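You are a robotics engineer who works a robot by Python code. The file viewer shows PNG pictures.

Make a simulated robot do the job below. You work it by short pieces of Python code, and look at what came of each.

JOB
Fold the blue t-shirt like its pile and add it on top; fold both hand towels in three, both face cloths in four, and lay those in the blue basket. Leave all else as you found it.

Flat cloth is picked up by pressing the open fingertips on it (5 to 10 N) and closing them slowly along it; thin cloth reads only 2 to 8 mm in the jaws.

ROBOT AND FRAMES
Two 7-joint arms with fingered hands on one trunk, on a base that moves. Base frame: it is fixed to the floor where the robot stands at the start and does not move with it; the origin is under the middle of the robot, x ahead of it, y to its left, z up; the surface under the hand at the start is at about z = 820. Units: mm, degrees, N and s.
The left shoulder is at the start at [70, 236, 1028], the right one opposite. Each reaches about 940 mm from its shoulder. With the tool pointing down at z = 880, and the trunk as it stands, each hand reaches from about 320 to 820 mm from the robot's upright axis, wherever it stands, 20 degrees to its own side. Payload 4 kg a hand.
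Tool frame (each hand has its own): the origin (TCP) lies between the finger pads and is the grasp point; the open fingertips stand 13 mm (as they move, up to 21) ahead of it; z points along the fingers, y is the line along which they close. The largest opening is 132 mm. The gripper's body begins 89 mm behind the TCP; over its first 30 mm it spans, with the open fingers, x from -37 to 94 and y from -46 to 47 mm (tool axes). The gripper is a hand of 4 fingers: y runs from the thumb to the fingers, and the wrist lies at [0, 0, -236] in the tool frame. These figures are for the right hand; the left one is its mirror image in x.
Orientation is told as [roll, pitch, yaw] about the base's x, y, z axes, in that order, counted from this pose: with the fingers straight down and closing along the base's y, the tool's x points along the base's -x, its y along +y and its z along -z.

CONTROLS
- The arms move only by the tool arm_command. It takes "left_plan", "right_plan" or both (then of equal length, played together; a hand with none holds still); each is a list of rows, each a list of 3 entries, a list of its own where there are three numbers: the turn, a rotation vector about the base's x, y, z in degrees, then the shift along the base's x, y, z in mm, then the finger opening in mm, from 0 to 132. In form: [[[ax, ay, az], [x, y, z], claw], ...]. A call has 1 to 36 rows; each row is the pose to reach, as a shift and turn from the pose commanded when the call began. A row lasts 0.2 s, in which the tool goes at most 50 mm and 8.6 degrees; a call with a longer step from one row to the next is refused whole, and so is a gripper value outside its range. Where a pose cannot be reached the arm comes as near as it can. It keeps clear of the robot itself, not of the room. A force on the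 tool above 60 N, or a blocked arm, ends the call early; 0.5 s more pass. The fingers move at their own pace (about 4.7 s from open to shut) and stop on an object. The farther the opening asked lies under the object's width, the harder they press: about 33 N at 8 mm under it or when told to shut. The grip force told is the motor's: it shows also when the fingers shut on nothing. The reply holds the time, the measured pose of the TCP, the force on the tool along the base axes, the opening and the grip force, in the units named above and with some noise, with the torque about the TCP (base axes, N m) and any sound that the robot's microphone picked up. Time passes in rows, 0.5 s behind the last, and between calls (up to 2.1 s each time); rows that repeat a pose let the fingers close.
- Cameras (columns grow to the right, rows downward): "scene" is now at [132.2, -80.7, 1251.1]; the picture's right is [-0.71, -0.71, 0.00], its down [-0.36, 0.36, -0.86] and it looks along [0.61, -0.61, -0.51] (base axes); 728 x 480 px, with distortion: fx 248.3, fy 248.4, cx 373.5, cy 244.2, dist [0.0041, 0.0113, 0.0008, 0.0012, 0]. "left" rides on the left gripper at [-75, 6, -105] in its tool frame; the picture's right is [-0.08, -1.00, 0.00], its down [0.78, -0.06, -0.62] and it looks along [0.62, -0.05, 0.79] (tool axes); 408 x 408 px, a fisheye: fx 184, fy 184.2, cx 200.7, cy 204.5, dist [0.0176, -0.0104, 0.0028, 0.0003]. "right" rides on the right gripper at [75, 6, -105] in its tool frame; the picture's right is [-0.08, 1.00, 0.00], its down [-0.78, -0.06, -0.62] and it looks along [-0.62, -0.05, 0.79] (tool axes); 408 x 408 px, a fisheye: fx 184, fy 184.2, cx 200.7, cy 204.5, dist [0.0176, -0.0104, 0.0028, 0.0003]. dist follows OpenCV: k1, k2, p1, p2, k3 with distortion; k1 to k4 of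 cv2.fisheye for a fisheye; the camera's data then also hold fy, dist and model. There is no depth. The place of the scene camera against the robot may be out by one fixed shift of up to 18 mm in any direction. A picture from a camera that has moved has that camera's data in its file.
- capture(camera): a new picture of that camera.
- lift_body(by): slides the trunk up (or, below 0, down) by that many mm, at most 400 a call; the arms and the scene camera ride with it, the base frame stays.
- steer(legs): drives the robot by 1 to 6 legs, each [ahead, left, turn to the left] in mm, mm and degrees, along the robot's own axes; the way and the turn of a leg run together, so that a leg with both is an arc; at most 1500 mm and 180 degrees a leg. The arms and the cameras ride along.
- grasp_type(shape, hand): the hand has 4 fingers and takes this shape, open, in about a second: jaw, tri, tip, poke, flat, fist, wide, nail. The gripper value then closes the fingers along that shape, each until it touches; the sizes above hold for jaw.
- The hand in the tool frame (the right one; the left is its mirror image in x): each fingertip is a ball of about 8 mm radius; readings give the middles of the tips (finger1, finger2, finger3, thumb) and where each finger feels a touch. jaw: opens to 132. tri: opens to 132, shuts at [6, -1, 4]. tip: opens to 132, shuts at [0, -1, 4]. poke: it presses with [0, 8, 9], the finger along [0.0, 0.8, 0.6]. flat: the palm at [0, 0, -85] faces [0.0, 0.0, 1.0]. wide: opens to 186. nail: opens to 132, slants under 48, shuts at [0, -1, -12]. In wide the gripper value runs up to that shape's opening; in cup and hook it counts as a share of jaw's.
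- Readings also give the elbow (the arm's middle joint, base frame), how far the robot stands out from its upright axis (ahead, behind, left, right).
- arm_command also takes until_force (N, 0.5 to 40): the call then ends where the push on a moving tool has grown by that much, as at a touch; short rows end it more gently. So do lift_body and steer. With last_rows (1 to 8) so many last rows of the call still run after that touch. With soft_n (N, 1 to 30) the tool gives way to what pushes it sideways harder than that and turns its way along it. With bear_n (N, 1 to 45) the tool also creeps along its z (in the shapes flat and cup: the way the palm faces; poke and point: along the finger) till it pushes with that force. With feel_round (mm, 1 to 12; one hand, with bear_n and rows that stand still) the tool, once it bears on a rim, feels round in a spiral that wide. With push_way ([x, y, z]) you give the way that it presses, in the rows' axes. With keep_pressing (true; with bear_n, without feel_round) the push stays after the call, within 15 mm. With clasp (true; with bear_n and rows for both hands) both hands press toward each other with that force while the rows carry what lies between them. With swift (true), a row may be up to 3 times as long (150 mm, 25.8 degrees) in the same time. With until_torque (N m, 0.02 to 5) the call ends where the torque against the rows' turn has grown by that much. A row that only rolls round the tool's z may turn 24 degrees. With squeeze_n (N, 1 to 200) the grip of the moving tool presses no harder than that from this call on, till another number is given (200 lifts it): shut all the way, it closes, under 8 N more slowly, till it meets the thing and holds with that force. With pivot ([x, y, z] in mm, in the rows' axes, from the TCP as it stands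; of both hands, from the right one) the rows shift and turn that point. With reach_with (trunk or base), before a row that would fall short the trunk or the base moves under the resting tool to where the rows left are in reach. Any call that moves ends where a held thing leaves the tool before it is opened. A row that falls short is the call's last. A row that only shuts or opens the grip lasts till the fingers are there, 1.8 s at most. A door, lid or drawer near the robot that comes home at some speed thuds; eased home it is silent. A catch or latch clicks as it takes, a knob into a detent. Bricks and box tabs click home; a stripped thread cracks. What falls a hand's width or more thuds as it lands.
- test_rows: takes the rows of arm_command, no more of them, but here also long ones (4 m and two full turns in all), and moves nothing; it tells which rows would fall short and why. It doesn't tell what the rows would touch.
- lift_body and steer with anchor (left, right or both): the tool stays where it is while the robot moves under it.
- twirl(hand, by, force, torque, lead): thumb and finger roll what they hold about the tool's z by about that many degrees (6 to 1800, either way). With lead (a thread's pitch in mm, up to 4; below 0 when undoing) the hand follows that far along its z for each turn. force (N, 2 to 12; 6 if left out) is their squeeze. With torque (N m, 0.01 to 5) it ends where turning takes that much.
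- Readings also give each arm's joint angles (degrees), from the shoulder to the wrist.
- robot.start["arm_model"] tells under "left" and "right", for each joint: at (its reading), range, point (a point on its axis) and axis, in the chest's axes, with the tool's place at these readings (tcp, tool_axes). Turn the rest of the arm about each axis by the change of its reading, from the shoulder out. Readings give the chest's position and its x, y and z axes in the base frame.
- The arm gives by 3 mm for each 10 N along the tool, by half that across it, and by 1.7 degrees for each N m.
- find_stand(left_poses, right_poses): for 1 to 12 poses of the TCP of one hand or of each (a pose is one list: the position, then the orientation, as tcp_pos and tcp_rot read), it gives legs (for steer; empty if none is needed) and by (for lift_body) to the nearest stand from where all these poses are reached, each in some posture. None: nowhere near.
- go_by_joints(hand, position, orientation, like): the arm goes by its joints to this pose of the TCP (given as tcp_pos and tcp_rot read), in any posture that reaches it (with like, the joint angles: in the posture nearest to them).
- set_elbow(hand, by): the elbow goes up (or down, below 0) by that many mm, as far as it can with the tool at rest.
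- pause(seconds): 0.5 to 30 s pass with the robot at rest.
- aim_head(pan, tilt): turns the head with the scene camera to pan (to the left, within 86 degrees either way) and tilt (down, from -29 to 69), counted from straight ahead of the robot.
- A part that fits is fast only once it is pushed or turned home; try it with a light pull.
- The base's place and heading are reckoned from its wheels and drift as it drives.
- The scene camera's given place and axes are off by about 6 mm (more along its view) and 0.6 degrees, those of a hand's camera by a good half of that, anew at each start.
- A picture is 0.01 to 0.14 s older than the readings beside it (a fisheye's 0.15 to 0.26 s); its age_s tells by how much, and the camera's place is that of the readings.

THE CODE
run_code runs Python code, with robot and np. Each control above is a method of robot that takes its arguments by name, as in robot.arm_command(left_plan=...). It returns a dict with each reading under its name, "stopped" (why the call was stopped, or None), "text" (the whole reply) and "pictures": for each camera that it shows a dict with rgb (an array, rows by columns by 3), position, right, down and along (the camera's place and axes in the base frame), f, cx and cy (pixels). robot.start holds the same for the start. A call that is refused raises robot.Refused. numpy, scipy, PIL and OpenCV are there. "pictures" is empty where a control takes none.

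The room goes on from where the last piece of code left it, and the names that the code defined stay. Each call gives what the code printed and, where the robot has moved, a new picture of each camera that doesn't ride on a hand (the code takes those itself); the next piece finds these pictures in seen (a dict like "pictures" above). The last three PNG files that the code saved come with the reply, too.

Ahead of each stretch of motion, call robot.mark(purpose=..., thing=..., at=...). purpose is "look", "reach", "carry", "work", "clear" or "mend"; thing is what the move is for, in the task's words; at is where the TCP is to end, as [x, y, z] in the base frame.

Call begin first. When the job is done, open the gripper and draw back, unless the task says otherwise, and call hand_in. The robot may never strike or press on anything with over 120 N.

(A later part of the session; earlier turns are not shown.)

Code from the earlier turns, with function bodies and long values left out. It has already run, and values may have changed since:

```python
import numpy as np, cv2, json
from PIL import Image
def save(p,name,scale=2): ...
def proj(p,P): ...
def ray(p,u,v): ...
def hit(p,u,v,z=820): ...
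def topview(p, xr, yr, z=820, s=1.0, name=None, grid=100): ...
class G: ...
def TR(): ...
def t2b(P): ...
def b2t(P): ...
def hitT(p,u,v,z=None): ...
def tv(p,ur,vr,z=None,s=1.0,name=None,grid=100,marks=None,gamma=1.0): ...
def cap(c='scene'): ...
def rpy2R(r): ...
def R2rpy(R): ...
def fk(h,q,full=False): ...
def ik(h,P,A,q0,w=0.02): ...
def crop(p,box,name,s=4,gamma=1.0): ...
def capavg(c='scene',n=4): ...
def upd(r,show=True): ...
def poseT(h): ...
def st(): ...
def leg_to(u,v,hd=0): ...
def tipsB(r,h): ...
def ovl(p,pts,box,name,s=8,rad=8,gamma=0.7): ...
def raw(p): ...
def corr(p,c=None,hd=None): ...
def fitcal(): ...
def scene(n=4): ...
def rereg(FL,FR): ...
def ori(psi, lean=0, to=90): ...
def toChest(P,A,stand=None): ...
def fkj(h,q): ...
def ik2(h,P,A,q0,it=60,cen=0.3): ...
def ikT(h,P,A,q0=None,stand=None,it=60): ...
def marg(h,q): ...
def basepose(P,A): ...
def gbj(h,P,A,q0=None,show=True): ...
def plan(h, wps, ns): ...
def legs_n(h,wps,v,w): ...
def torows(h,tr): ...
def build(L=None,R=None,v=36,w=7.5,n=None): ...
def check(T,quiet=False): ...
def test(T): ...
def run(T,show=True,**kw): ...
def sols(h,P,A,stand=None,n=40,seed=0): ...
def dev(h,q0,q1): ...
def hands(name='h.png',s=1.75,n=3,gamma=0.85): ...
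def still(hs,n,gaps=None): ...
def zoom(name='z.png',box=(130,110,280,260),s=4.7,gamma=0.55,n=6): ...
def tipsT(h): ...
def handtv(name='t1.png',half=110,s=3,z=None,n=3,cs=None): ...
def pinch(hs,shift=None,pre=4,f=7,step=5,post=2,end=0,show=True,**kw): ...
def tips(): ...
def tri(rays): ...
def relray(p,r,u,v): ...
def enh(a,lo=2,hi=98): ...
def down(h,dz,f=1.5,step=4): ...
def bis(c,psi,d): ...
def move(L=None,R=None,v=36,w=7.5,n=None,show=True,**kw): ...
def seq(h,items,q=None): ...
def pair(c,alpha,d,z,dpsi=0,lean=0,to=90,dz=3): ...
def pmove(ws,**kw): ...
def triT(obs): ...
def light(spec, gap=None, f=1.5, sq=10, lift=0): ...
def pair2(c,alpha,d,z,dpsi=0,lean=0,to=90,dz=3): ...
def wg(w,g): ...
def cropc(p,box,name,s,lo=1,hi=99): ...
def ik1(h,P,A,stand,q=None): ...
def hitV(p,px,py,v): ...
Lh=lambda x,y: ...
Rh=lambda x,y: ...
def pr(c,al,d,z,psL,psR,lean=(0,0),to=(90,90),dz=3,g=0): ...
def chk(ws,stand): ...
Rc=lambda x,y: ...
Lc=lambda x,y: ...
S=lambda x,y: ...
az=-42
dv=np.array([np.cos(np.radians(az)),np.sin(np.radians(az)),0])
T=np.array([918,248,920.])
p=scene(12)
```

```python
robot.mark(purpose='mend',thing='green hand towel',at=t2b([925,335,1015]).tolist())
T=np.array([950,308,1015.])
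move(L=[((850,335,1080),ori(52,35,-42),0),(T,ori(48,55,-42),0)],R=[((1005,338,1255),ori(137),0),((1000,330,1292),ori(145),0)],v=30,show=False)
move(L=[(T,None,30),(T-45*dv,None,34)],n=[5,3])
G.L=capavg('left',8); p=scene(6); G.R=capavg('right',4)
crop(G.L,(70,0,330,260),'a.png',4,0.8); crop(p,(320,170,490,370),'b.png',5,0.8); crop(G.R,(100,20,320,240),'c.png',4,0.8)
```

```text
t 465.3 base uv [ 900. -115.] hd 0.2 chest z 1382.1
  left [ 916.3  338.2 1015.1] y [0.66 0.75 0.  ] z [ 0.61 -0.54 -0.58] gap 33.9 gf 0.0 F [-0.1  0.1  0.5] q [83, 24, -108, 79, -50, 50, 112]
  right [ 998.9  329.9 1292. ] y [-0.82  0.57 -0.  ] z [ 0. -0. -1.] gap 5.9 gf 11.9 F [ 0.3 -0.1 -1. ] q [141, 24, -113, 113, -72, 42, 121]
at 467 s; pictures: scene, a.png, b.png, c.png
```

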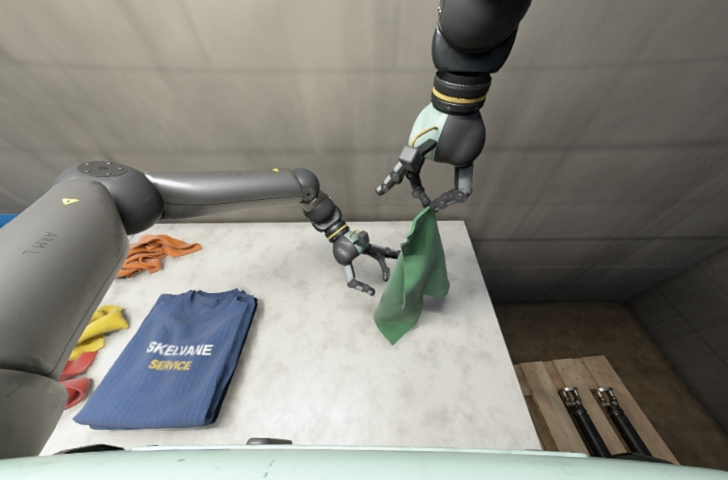

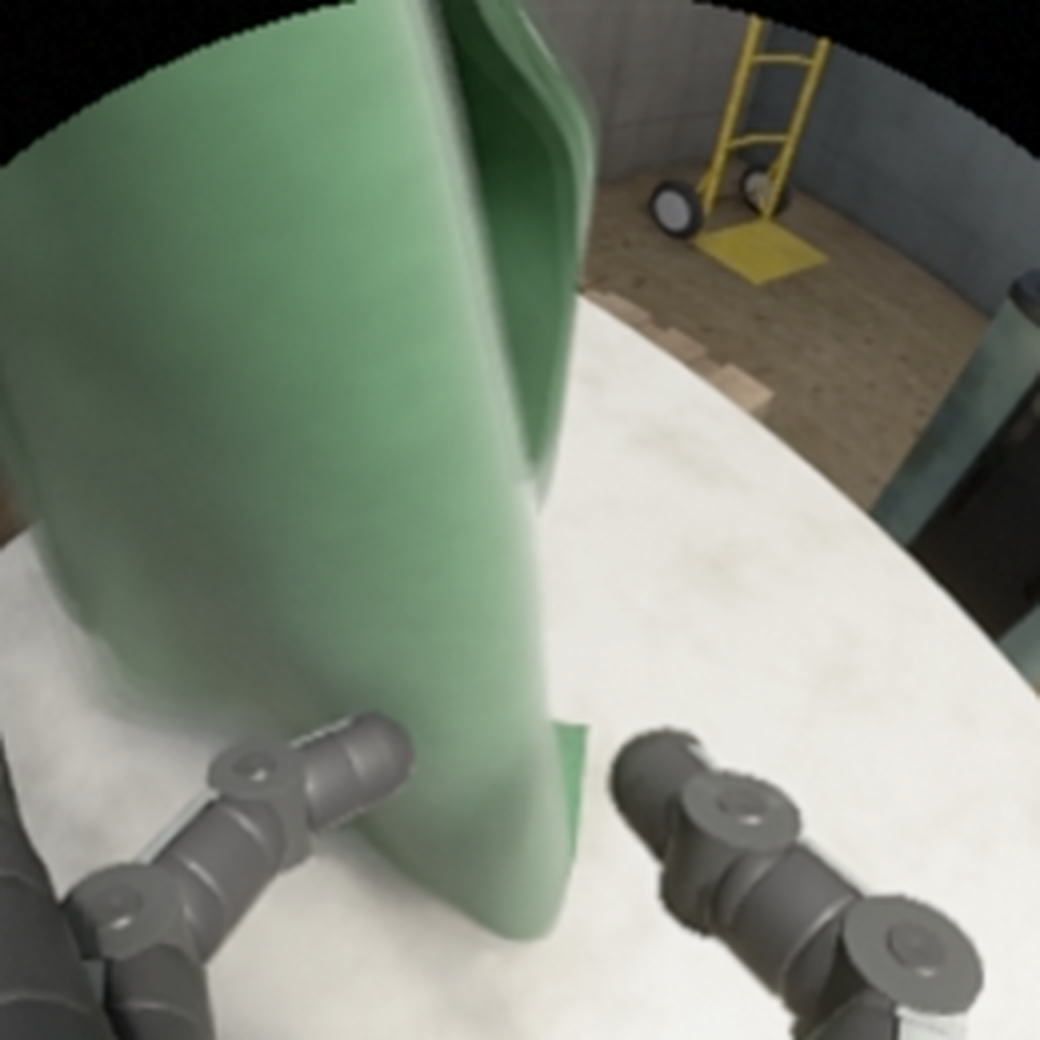

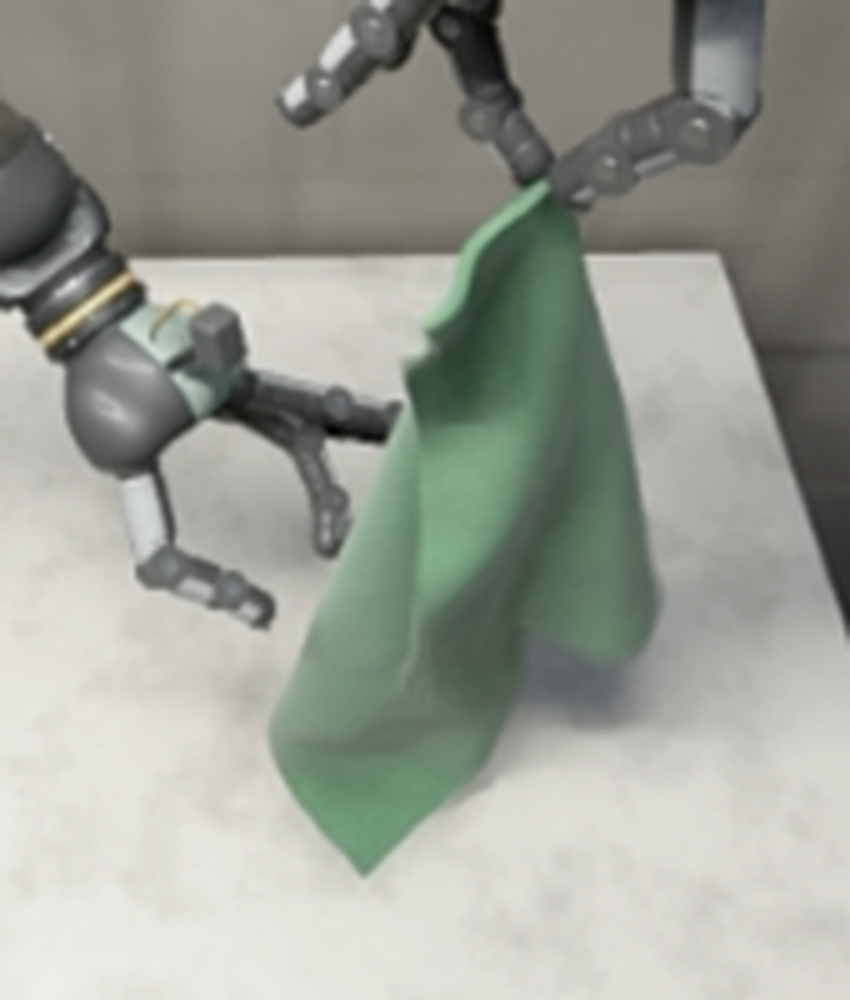

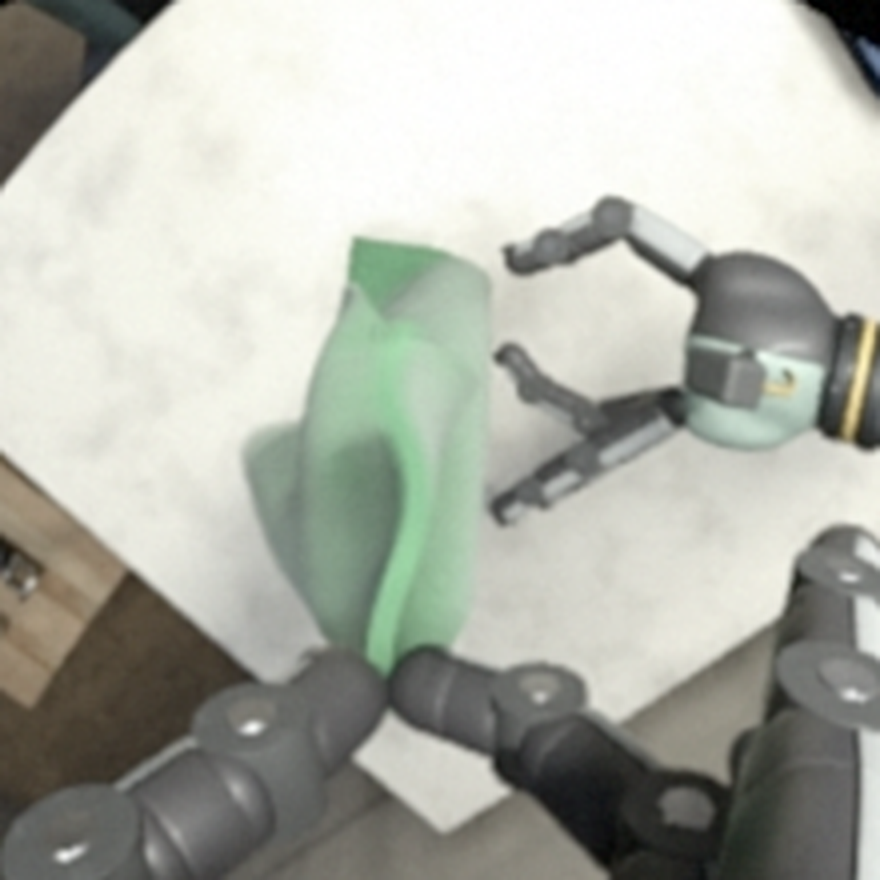

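```python
for i in range(6): capavg('scene',4)
G.L=capavg('left',8); p=scene(12); G.R=capavg('right',12)
crop(G.L,(70,0,330,260),'a.png',4,0.8); cropc(p,(360,195,460,355),'b.png',7,1,65); cropc(G.R,(150,65,250,195),'c.png',8,1,65)
```

```text
at 470 s; pictures: a.png, b.png, c.png
```

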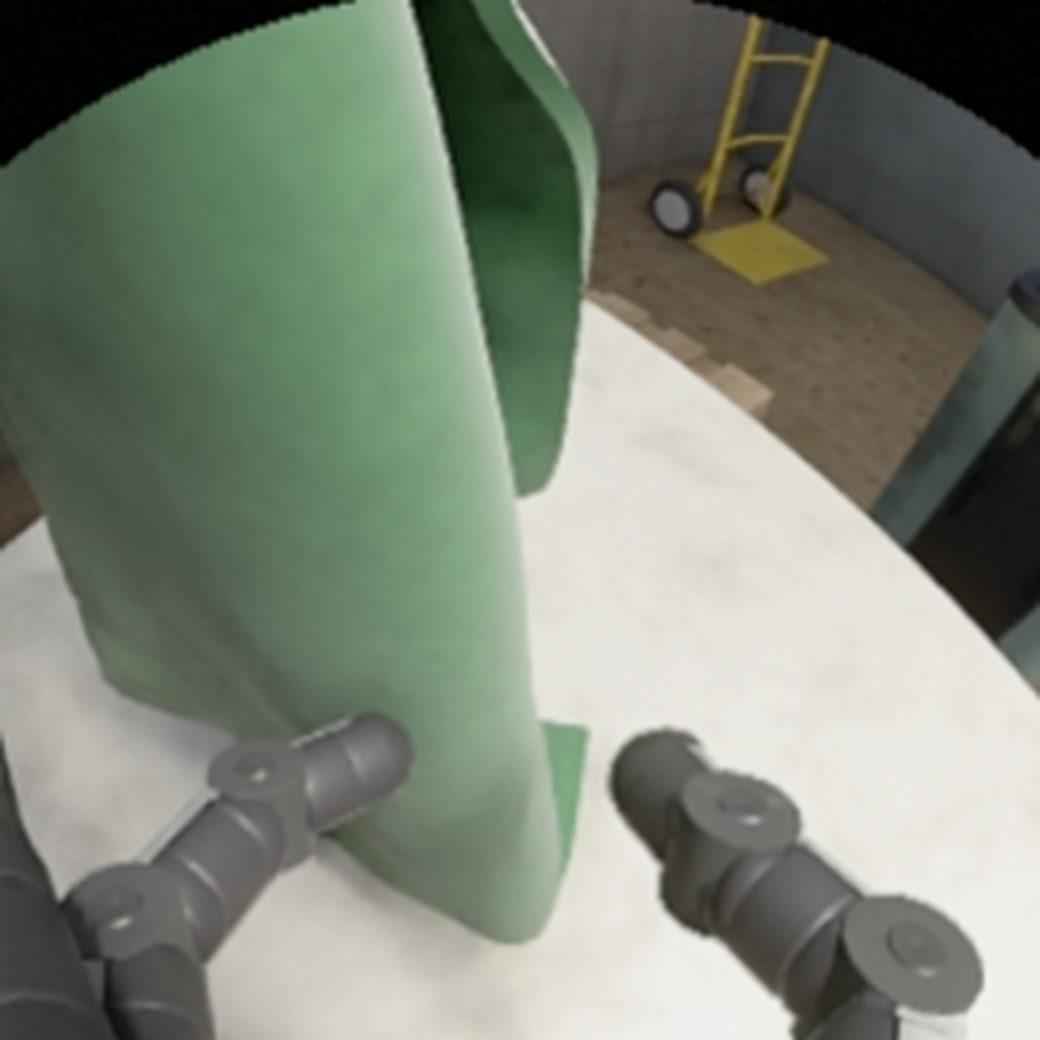

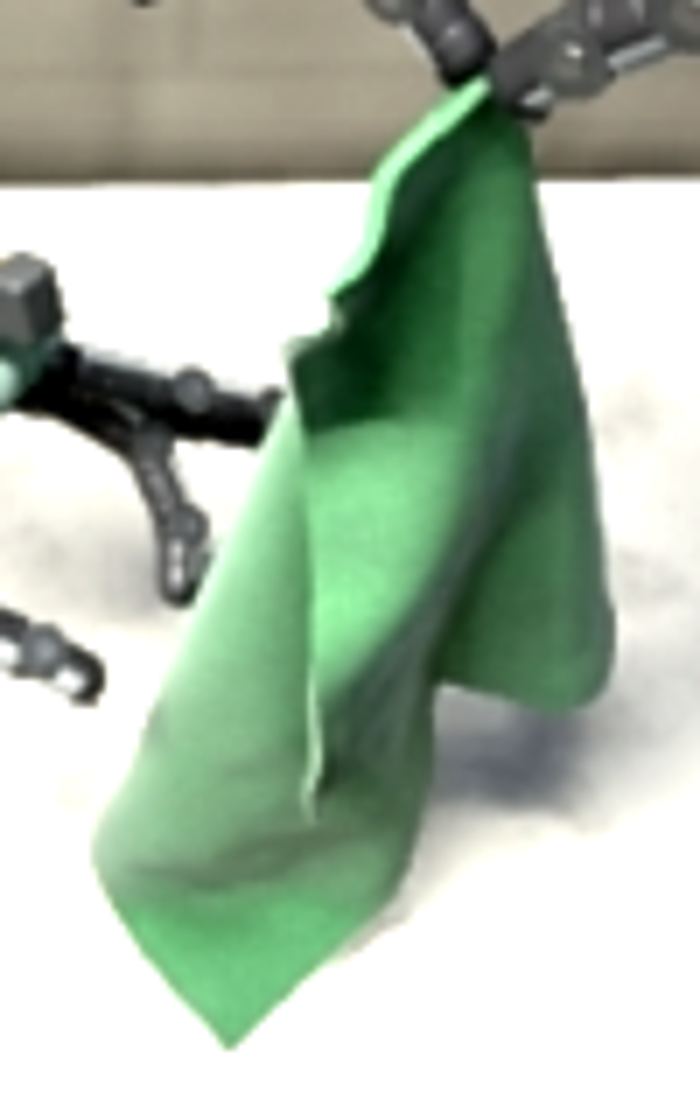

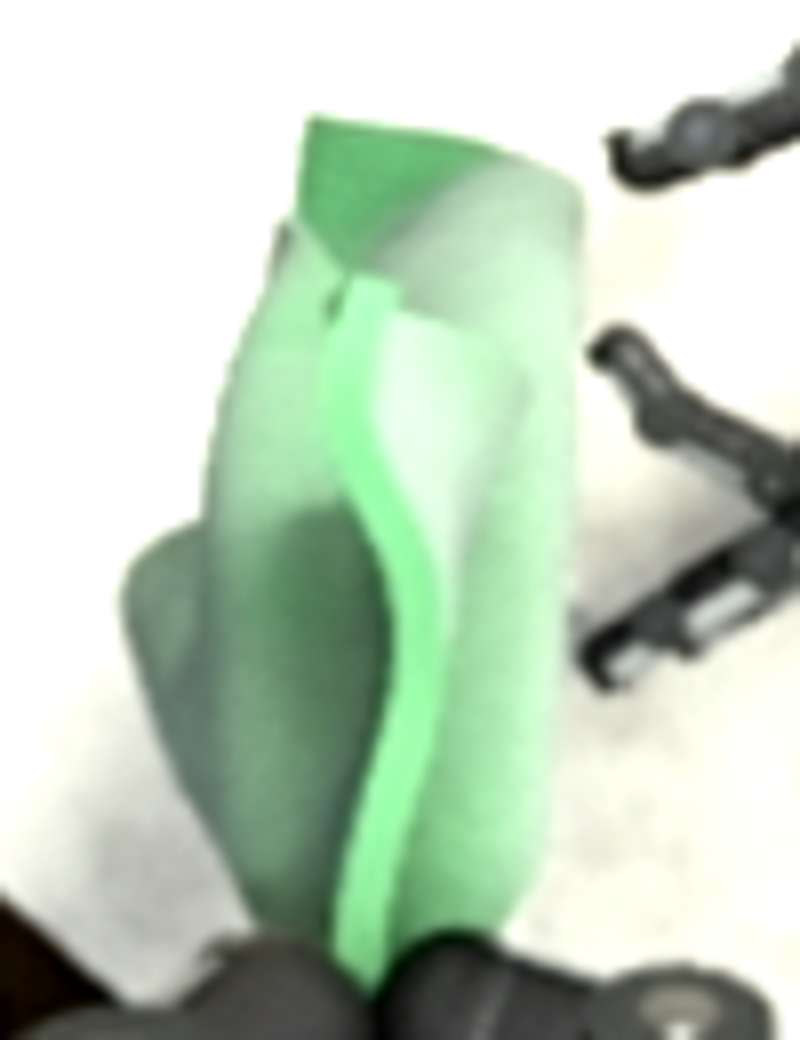

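```python
S=lambda x,y:(p,360+x/7,195+y/7); Rc=lambda x,y:(G.R,150+x/8,65+y/8); Lc=lambda x,y:(G.L,70+x/4,y/4)
print('D',triT([S(310,820),Lc(545,490)]),triT([Rc(288,220),Lc(545,490)]),triT([S(310,820),Rc(288,220)]))
print('edge',triT([S(318,700),Lc(570,400)]),triT([S(312,600),Lc(585,280)]))
print('C',hitT(*S(230,1050),826).round(), 'big fold low',triT([S(95,860),Lc(520,935)]))
print('A',triT([S(335,297),Rc(375,280)]))
for az,ps in ((25,115),(40,130),(40,-50),(60,-30),(25,-65)):
    for lean in (45,60):
        e,m,q=ik1('left',[985,275,1010],ori(ps,lean,az),(900,-115,0,1382)); print(az,ps,lean,round(e),round(m),q.round().astype(int).tolist())
```

```text
D (array([984., 274., 988.]), [0.0, 0.0]) (array([990., 270., 980.]), [1.6, 1.6]) (array([986., 271., 994.]), [3.6, 3.6])
edge (array([ 975.,  289., 1040.]), [8.0, 8.0]) (array([ 968.,  302., 1079.]), [11.2, 11.2])
C [965. 244. 826.] big fold low (array([910., 328., 816.]), [0.2, 0.2])
A (array([ 962.,  281., 1264.]), [0.4, 0.4])
25 115 45 0 11 [28, 28, -55, 126, -59, -46, 161]
25 115 60 0 17 [40, 43, -85, 127, -8, -32, 141]
40 130 45 0 15 [4, 14, -39, 129, -53, -68, 143]
40 130 60 0 14 [32, 38, -90, 130, 17, -47, 126]
40 -50 45 0 14 [79, 24, -113, 130, -28, -55, 22]
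40 -50 60 0 15 [55, 35, -115, 129, 30, -49, -44]
60 -30 45 0 11 [96, -10, -123, 126, -73, -58, 110]
60 -30 60 0 17 [76, 6, -121, 127, -52, -90, 70]
25 -65 45 0 16 [78, 31, -112, 128, -22, -38, 1]
25 -65 60 0 17 [62, 41, -112, 127, 7, -32, -32]
at 470 s; pictures: none, as the robot has not moved
```

```python
robot.mark(purpose='mend',thing='green hand towel',at=t2b([900,355,1035]).tolist())
move(L=[((875,335,1030),ori(80,56,-10),32),((895,350,1035),ori(118,56,28),30)],R=[((1015,385,1305),ori(122),0),((1022,440,1312),ori(100),0)],v=24)
for i in range(8): capavg('scene',4)
G.L=capavg('left',8); p=scene(8); G.R=capavg('right',8)
crop(G.L,(70,0,330,260),'a.png',4,0.8); cropc(p,(330,150,470,330),'b.png',6,1,75); crop(G.R,(100,20,320,240),'c.png',4,0.8)
```

```text
t 472.9 base uv [ 900. -115.] hd 0.2 chest z 1381.6
  left [ 894.7  349.5 1034.8] y [-0.46  0.89  0.  ] z [ 0.74  0.39 -0.55] gap 30.4 gf 0.0 F [-0.2  0.2  0.3] q [59, 56, -92, 127, -15, -20, 156]
  right [1022.4  441.2 1312.3] y [-0.17  0.98  0.01] z [ 0.    0.01 -1.  ] gap 5.7 gf 11.9 F [ 0.1 -0.3 -0.9] q [140, 15, -126, 87, -73, 48, 144]
at 475 s; pictures: scene, a.png, b.png, c.png
```

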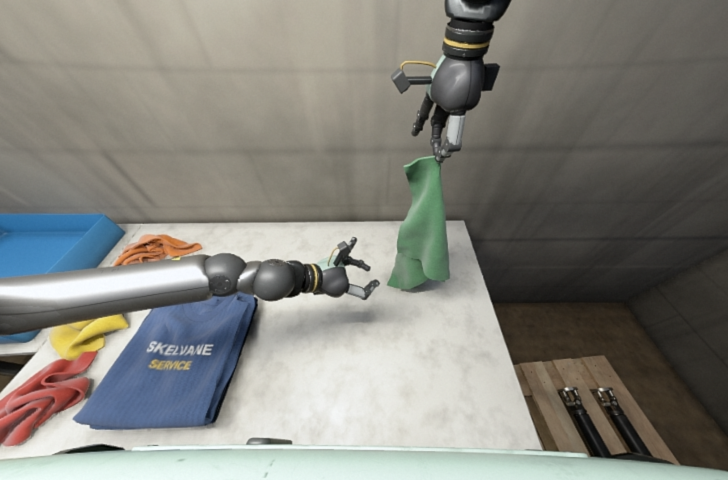

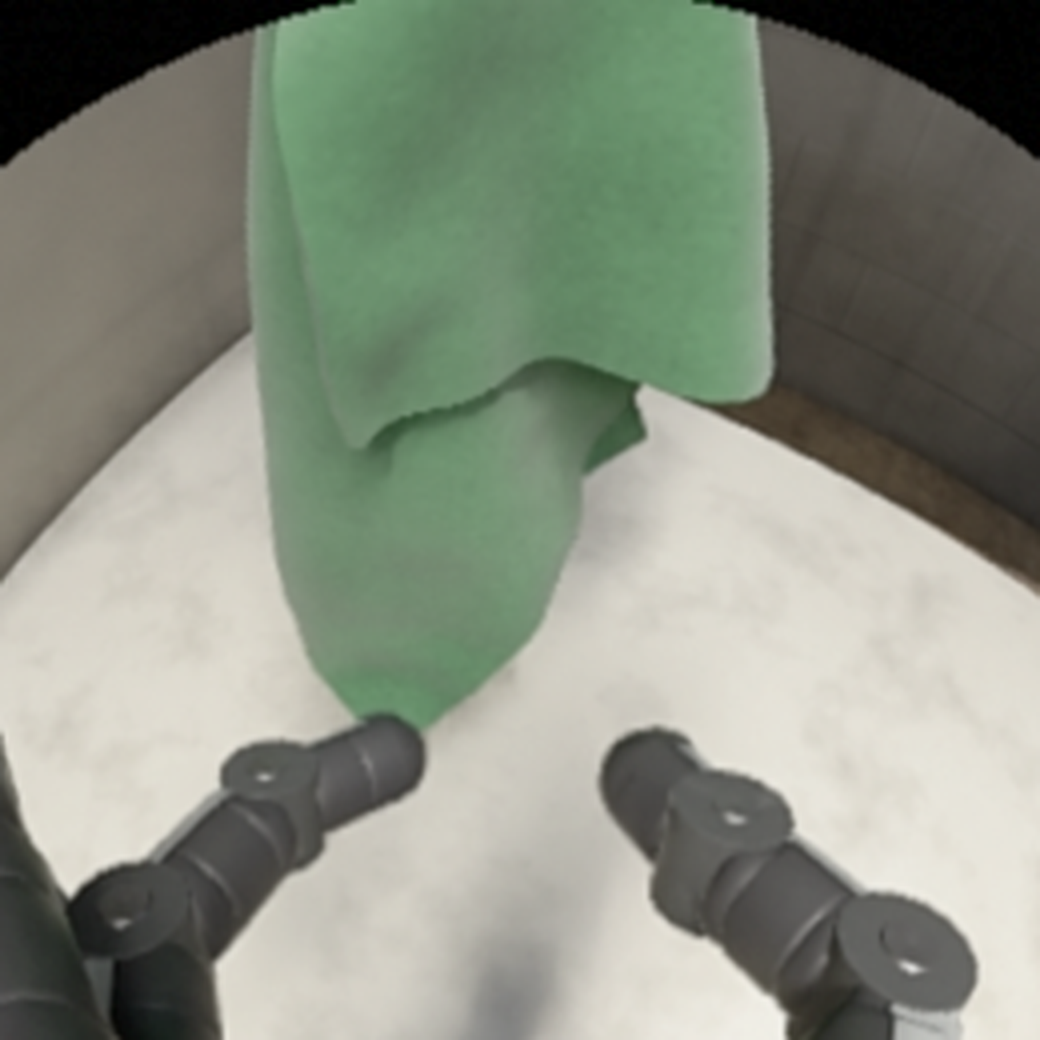

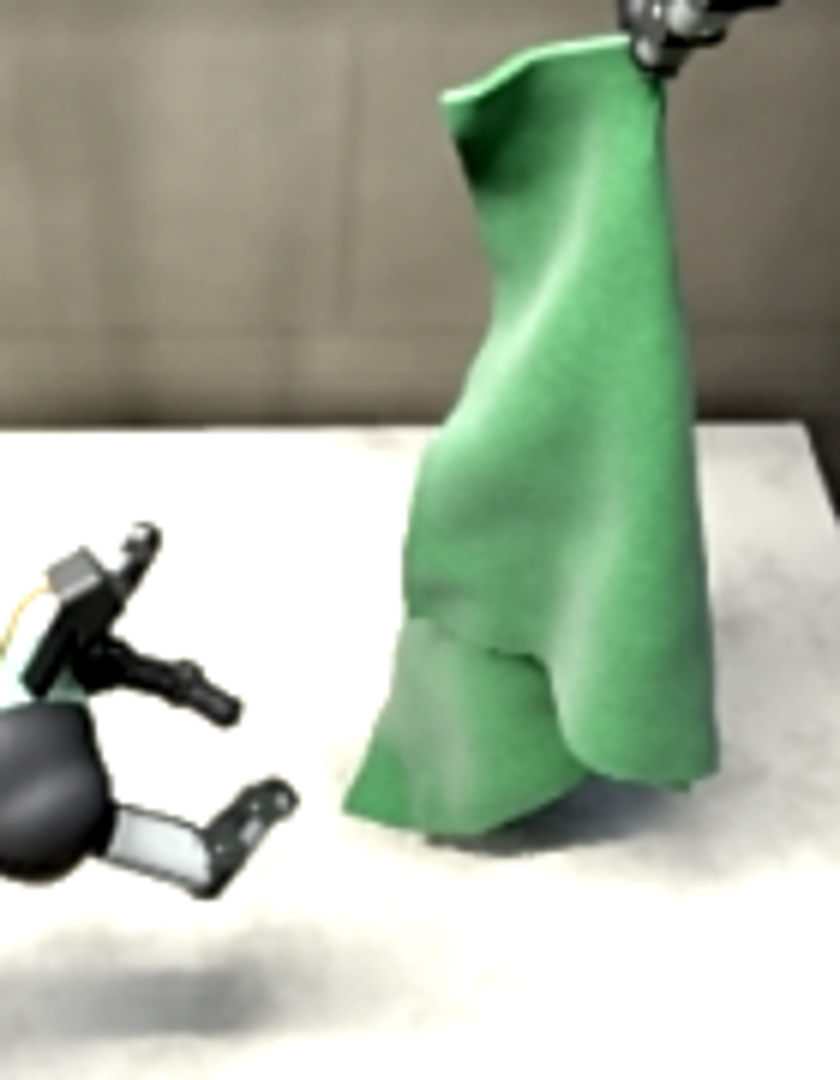

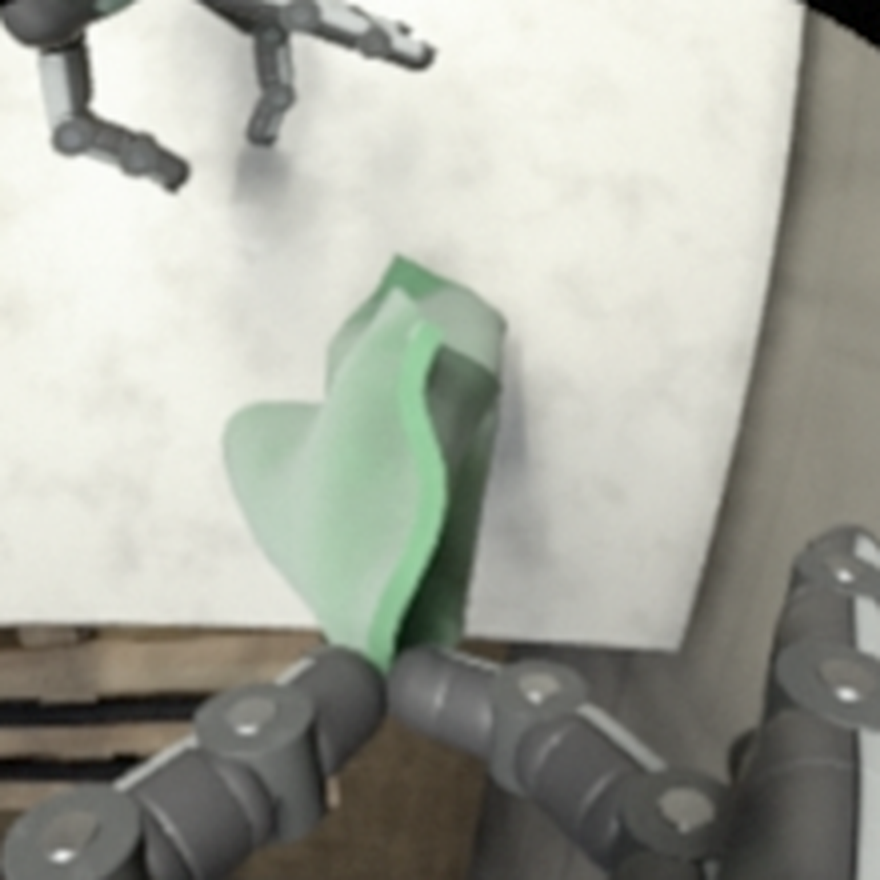

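```python
S=lambda x,y:(p,330+x/6,150+y/6); Rc=lambda x,y:(G.R,100+x/4,20+y/4); Lc=lambda x,y:(G.L,70+x/4,y/4)
print('D',triT([S(410,618),Lc(360,448)]),triT([Rc(400,288),Lc(360,448)]),triT([S(410,618),Rc(400,288)]))
print('long edge valley',triT([S(545,660),Lc(545,358)]),'lobe',triT([S(640,782),Lc(740,402)]))
print('C',hitT(*S(345,810),826).round(), hitT(*Rc(398,255),826).round())
print('B',triT([S(688,788),Lc(647,435)]))
print('A',triT([S(443,97),Rc(428,325)]))
for z in (900,950,1000): print(z,hitT(*Rc(503,325),z).round(),hitT(*Rc(497,385),z).round())
cropc(G.R,(150,75,240,160),'c.png',10,1,65)
```

```text
D (array([979., 451., 994.]), [2.1, 2.1]) (array([ 970.,  439., 1010.]), [3.2, 3.2]) (array([ 974.,  436., 1009.]), [2.5, 2.5])
long edge valley (array([1039.,  420., 1003.]), [2.1, 2.1]) lobe (array([1075.,  362.,  992.]), [1.1, 1.1])
C [956. 438. 826.] [957. 435. 826.]
B (array([1122.,  403.,  916.]), [1.8, 1.8])
A (array([ 963.,  439., 1286.]), [1.0, 1.0])
900 [996. 509. 900.] [1039.  511.  900.]
950 [991. 502. 950.] [1030.  503.  950.]
1000 [ 986.  494. 1000.] [1021.  496. 1000.]
at 475 s; pictures: c.png
```

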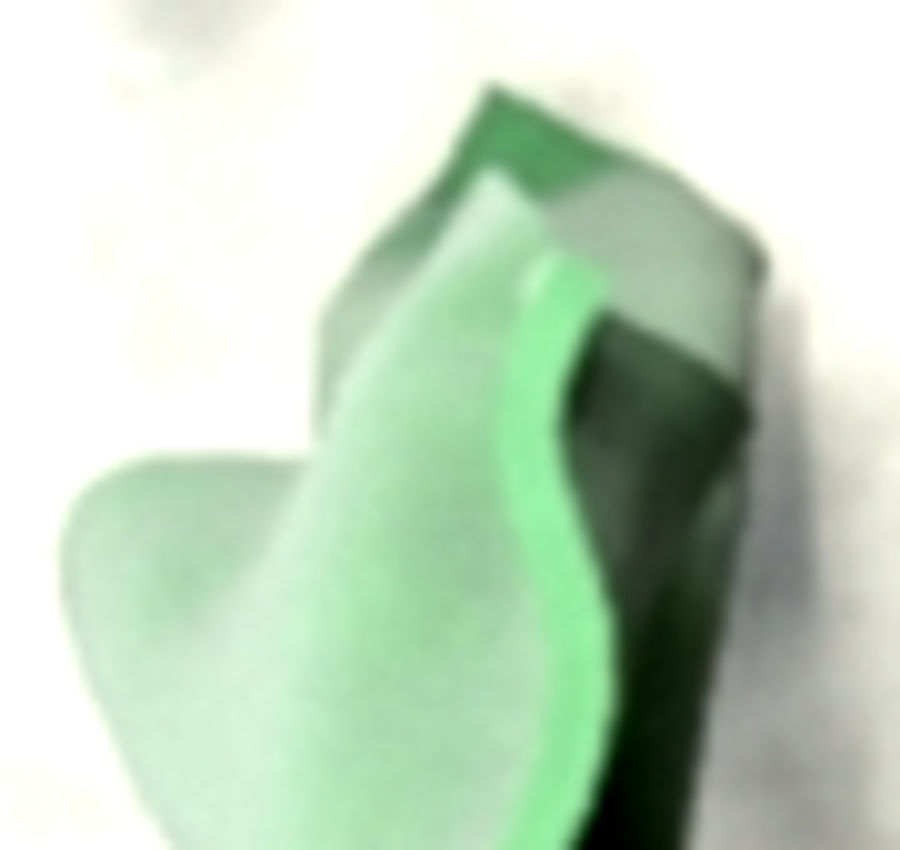

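```python
az=-16; dv=np.array([np.cos(np.radians(az)),np.sin(np.radians(az)),0]); T=np.array([993,440,1014.])
robot.mark(purpose='mend',thing='green hand towel',at=t2b(T).tolist())
move(L=[(T-75*dv+[0,-15,10],ori(az+100,56,az+10),26),(T-38*dv+[0,0,2],ori(az+90,56,az),24)],v=24)
G.L0=G.L; G.L=capavg('left',8); p=scene(6); G.R=capavg('right',6)
crop(G.L,(100,40,300,240),'a.png',5,0.8); cropc(p,(360,220,450,300),'b.png',10,1,75); crop(G.R,(150,40,270,160),'c.png',8,0.8)
```

```text
t 476.9 base uv [ 900. -115.] hd 0.2 chest z 1380.8
  left [ 956.7  450.9 1015.6] y [0.27 0.96 0.  ] z [ 0.79 -0.22 -0.56] gap 24.2 gf 0.1 F [-0.1 -0.1  0.6] q [77, 24, -99, 71, -39, 40, 132]
  right [1022.9  440.4 1312.5] y [-0.17  0.98  0.01] z [ 0.    0.01 -1.  ] gap 5.7 gf 12.3 F [ 0.  -0.1 -0.8] q [140, 15, -126, 88, -73, 48, 144]
at 479 s; pictures: scene, a.png, b.png, c.png
```

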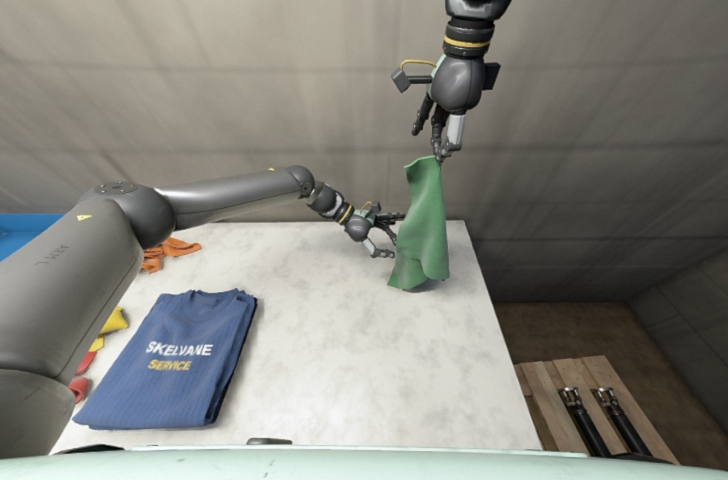

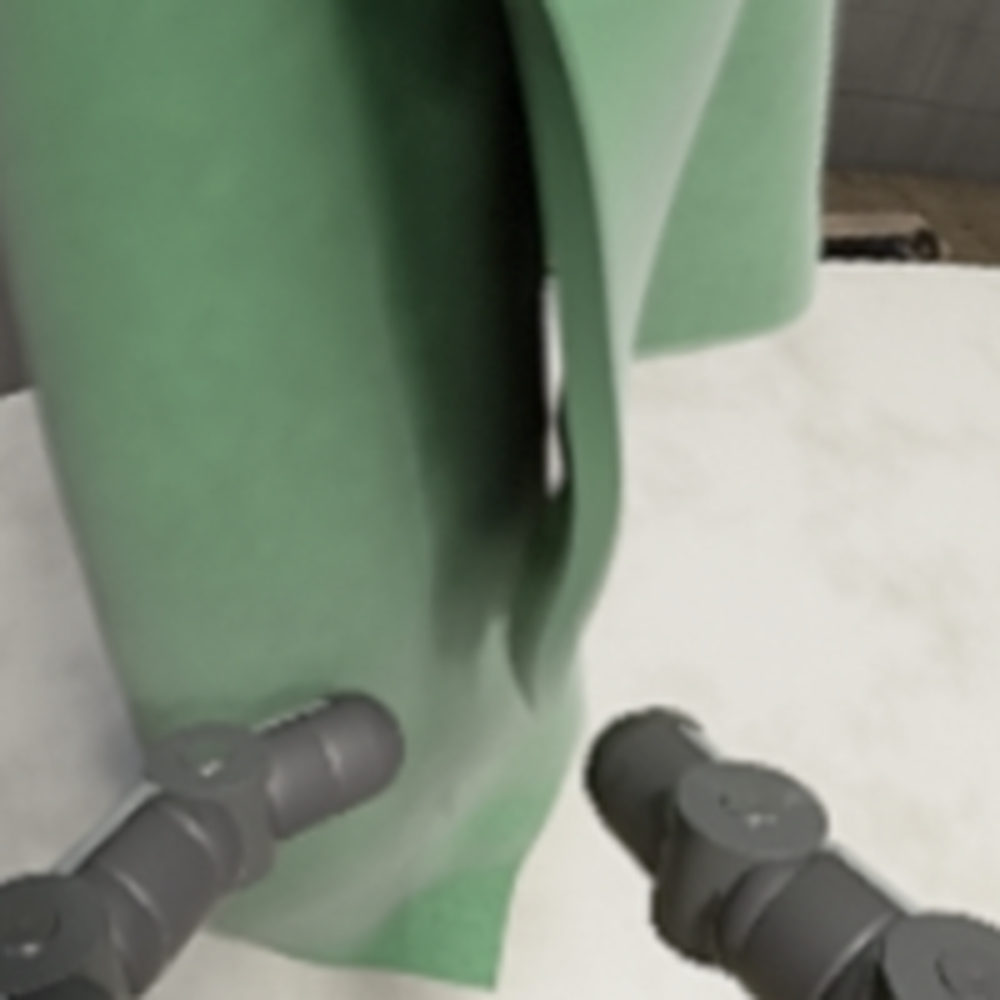

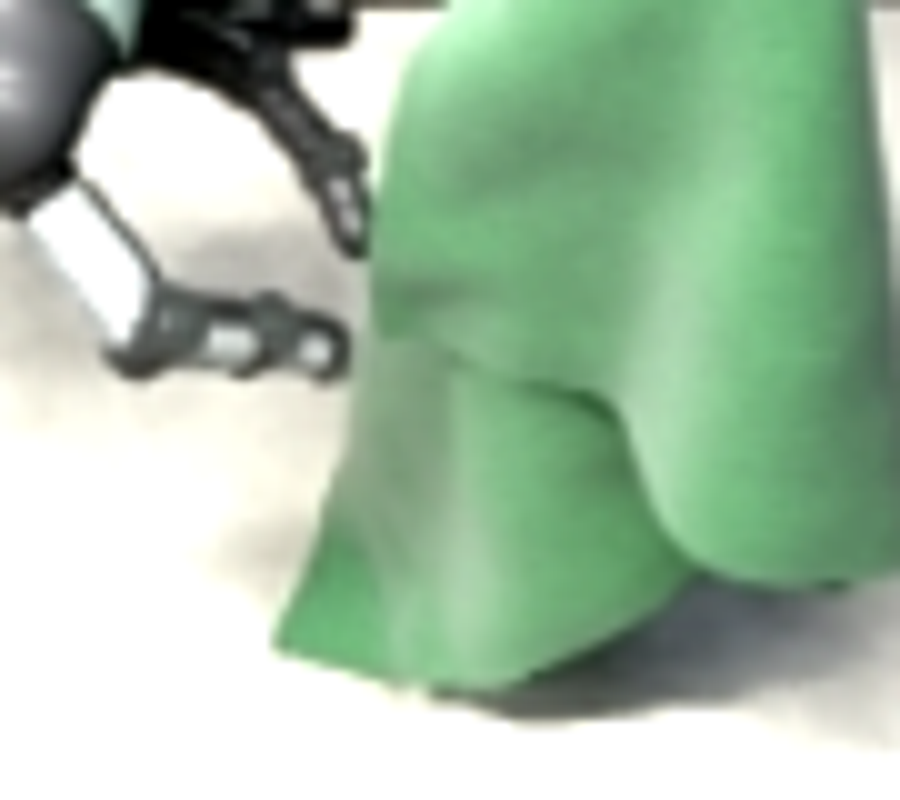

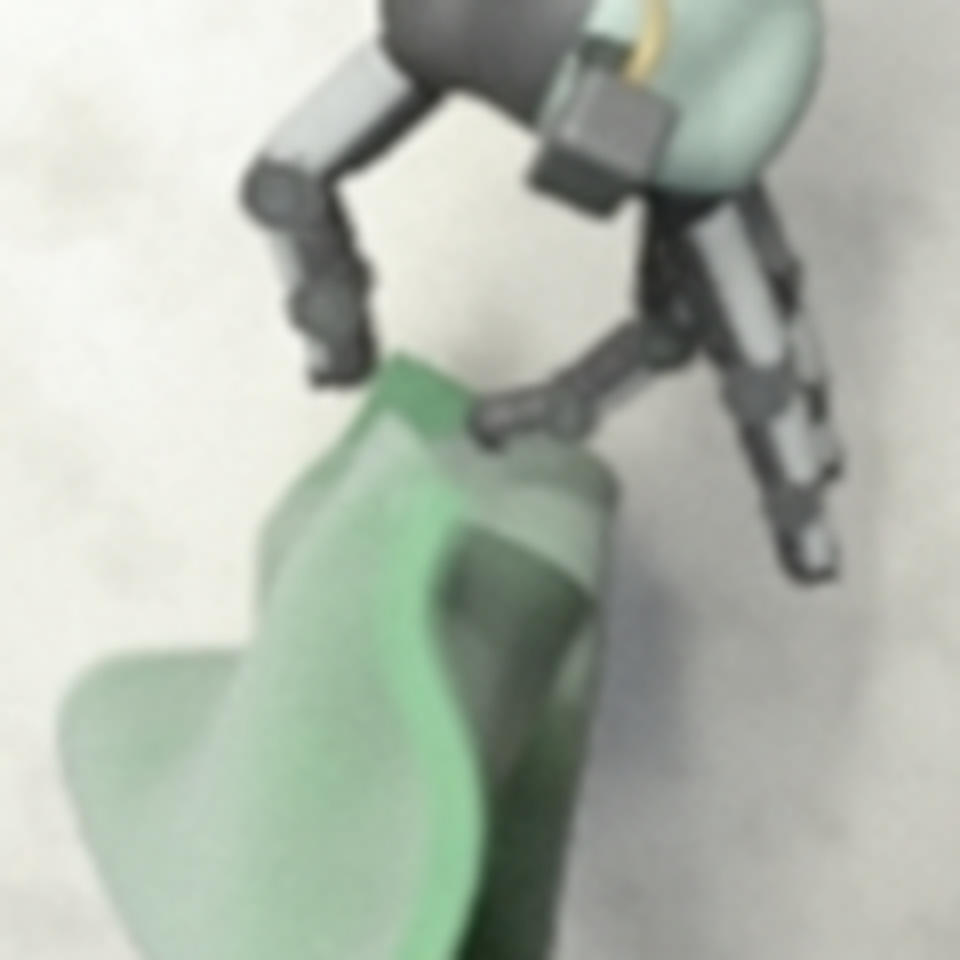

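```python
L0=lambda x,y:(G.L0,70+x/4,y/4); L1=lambda x,y:(G.L,100+x/5,40+y/5)
D,e=triT([L0(360,448),L1(535,705)]); print('D',D,e)
for a,b in (((335,400),(590,560)),((335,400),(598,520)),((320,340),(598,480)),((320,340),(598,420))): print(triT([L0(*a),L1(*b)]))
def tool(h,P): T0,A=poseT(h); return (A.T@(np.array(P,float)-T0)).round()
print(tool('left',D)); print(tipsT('left').round())
def px(p,P): a,b=proj(p,t2b(np.array(P,float))[None]); return a[0],b[0]
im=G.L['rgb'].copy(); im=cv2.resize(im[40:240,100:300],None,fx=5,fy=5,interpolation=cv2.INTER_CUBIC)
for P,c in (([993,438,1016],(255,0,0)),([996,449,1012],(0,0,255)),([987,416,1012],(255,255,0))):
    a,b=px(G.L,P); cv2.circle(im,(int((a-100)*5),int((b-40)*5)),6,c,2)
Image.fromarray(im).save('a.png')
```

```text
D [ 970.  442. 1008.] [1.4, 1.4]
(array([ 967.,  439., 1038.]), [8.7, 8.7])
(array([ 968.,  438., 1041.]), [11.2, 11.2])
(array([ 966.,  441., 1056.]), [7.9, 7.9])
(array([ 968.,  441., 1059.]), [11.0, 11.0])
[-2. -5. 17.]
[[ 988.  549. 1041.]
 [ 967.  469. 1013.]
 [ 964.  552. 1002.]
 [ 954.  429. 1014.]]
at 479 s; pictures: a.png
```

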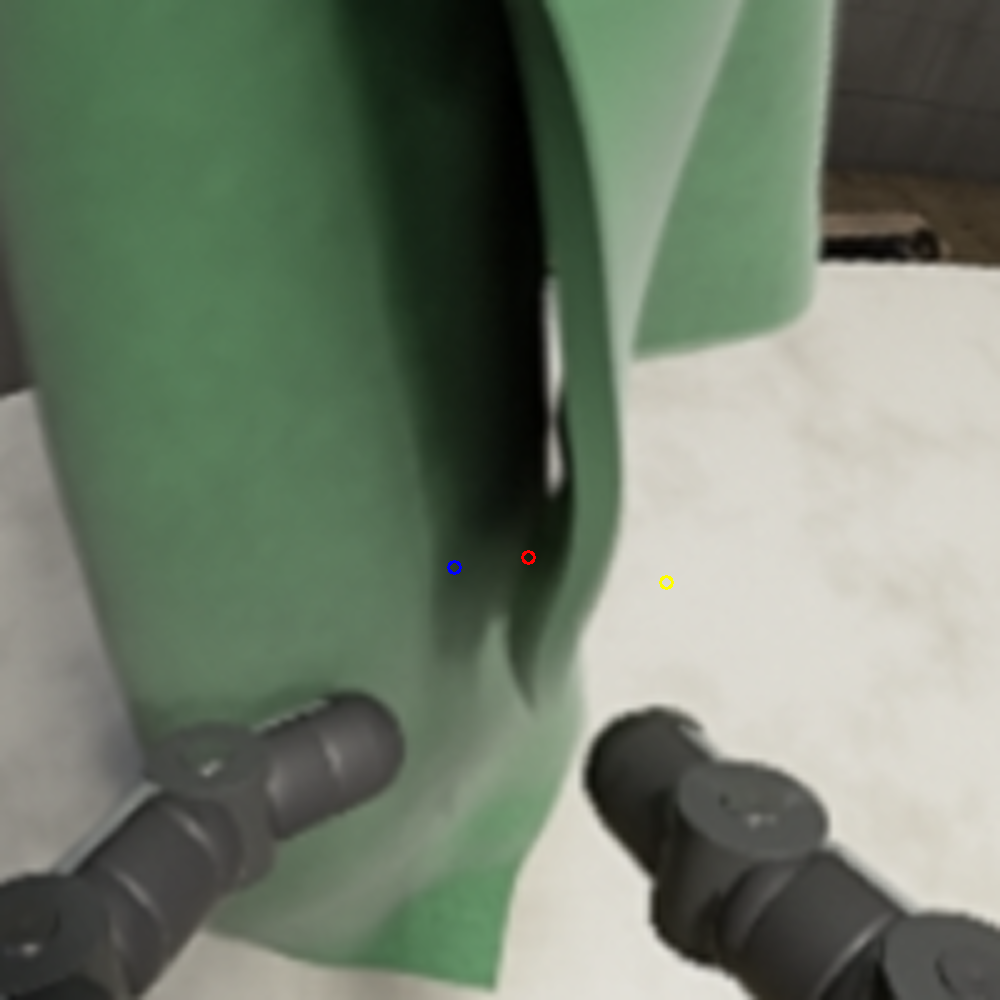

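```python
move(L=[((960,439,1030),None,20),((985,431,1029),None,20)],v=10,show=False)
move(L=[(None,None,0)],n=[5],squeeze_n=12)
robot.mark(purpose='carry',thing='green hand towel',at=t2b([880,440,1130]).tolist())
move(L=[((930,432,1070),ori(72,48,-16),0),((870,440,1150),ori(68,32,-16),0)],v=26)
hands(); p=scene(4); crop(p,(260,130,500,340),'a.png',4,0.8)
```

```text
t 483.2 base uv [ 900. -115.] hd 0.2 chest z 1381.5
  left [ 985.5  431.  1029.8] y [ 0.27  0.96 -0.  ] z [ 0.79 -0.22 -0.56] gap 5.5 gf 12.5 F [-0.2 -0.2  0.5] q [77, 24, -98, 77, -38, 35, 136]
  right [1023.1  440.8 1312.3] y [-0.17  0.98  0.01] z [ 0.    0.01 -1.  ] gap 5.7 gf 12.1 F [ 0.3 -0.1 -0.8] q [140, 15, -126, 88, -73, 48, 144]
t 485.3 base uv [ 900. -115.] hd 0.2 chest z 1381.6
  left [ 869.7  439.9 1149.6] y [0.36 0.93 0.05] z [ 0.51 -0.15 -0.85] gap 5.3 gf 12.1 F [ 0.1 -0.1  0.5] q [102, 31, -102, 90, -59, 33, 136]
  right [1023.1  440.4 1312.6] y [-0.17  0.98  0.01] z [ 0.    0.01 -1.  ] gap 5.7 gf 11.8 F [ 0.2 -0.2 -0.8] q [140, 15, -126, 88, -73, 48, 144]
at 487 s; pictures: scene, h.png, a.png
```

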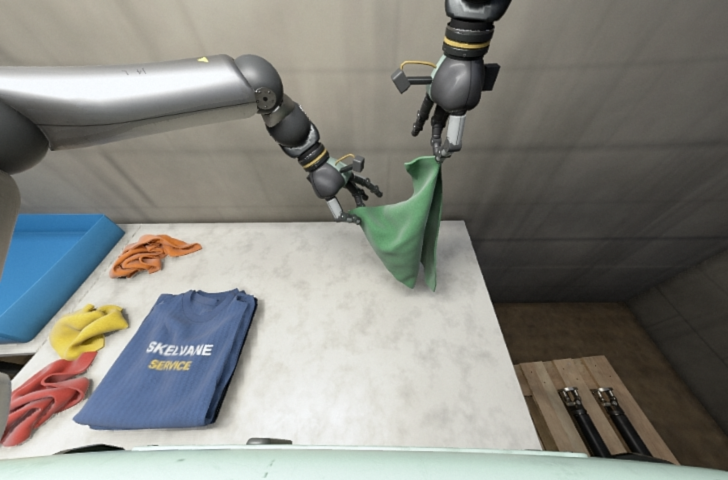

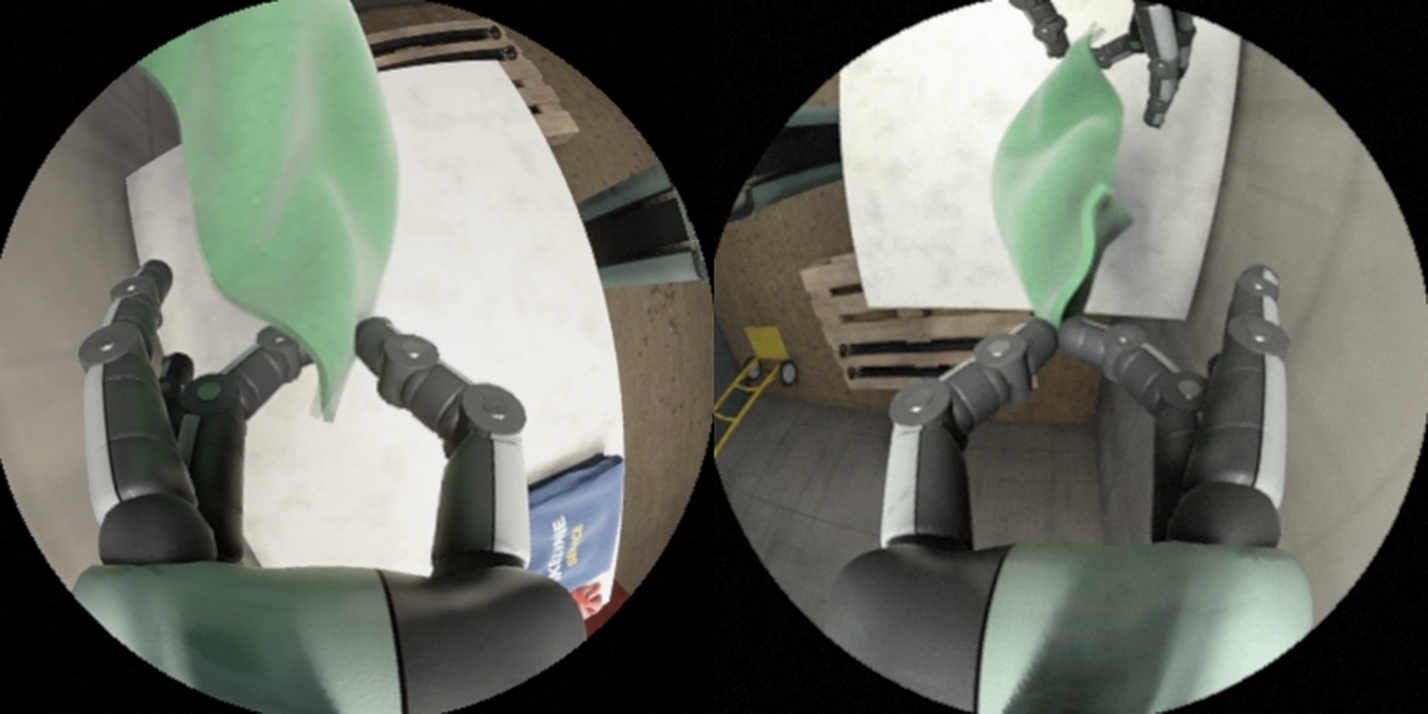

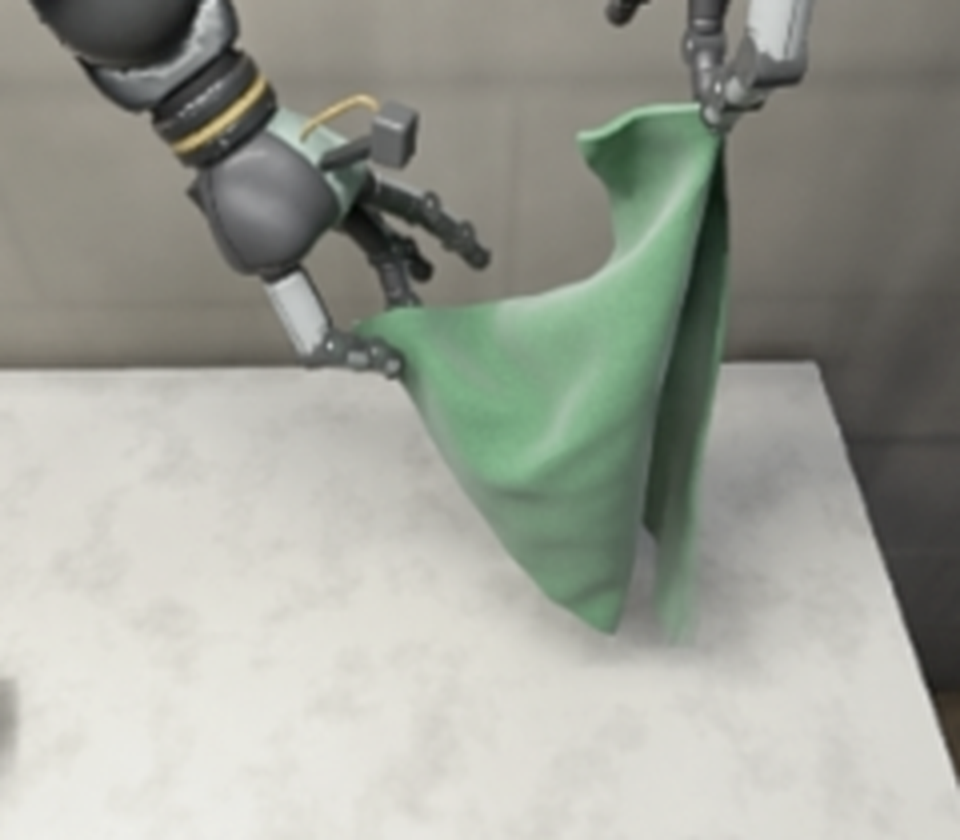

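```python
robot.mark(purpose='carry',thing='green hand towel',at=t2b([900,555,1320]).tolist())
move(L=[((800,490,1250),ori(66,16,-16),0),((774,555,1338),ori(62,4,60),0)],R=[((1028,495,1305),ori(108),0),((1026,555,1297),ori(116,4,120),0)],v=26)
hands(); p=scene(6); crop(p,(240,100,500,300),'a.png',4,0.8)
```

```text
t 490.1 base uv [ 900. -115.] hd 0.2 chest z 1380.9
  left [ 773.9  555.3 1336.9] y [0.47 0.88 0.07] z [ 0.03  0.06 -1.  ] gap 5.1 gf 12.2 F [-0.  -0.2 -0.5] q [132, -2, -144, 51, -74, 64, 105]
  right [1025.7  555.7 1296.4] y [-0.44  0.9   0.07] z [-0.03  0.06 -1.  ] gap 5.5 gf 11.9 F [ 0.  -0.1 -0.3] q [131, 2, -141, 60, -65, 57, 117]
at 492 s; pictures: scene, h.png, a.png
```

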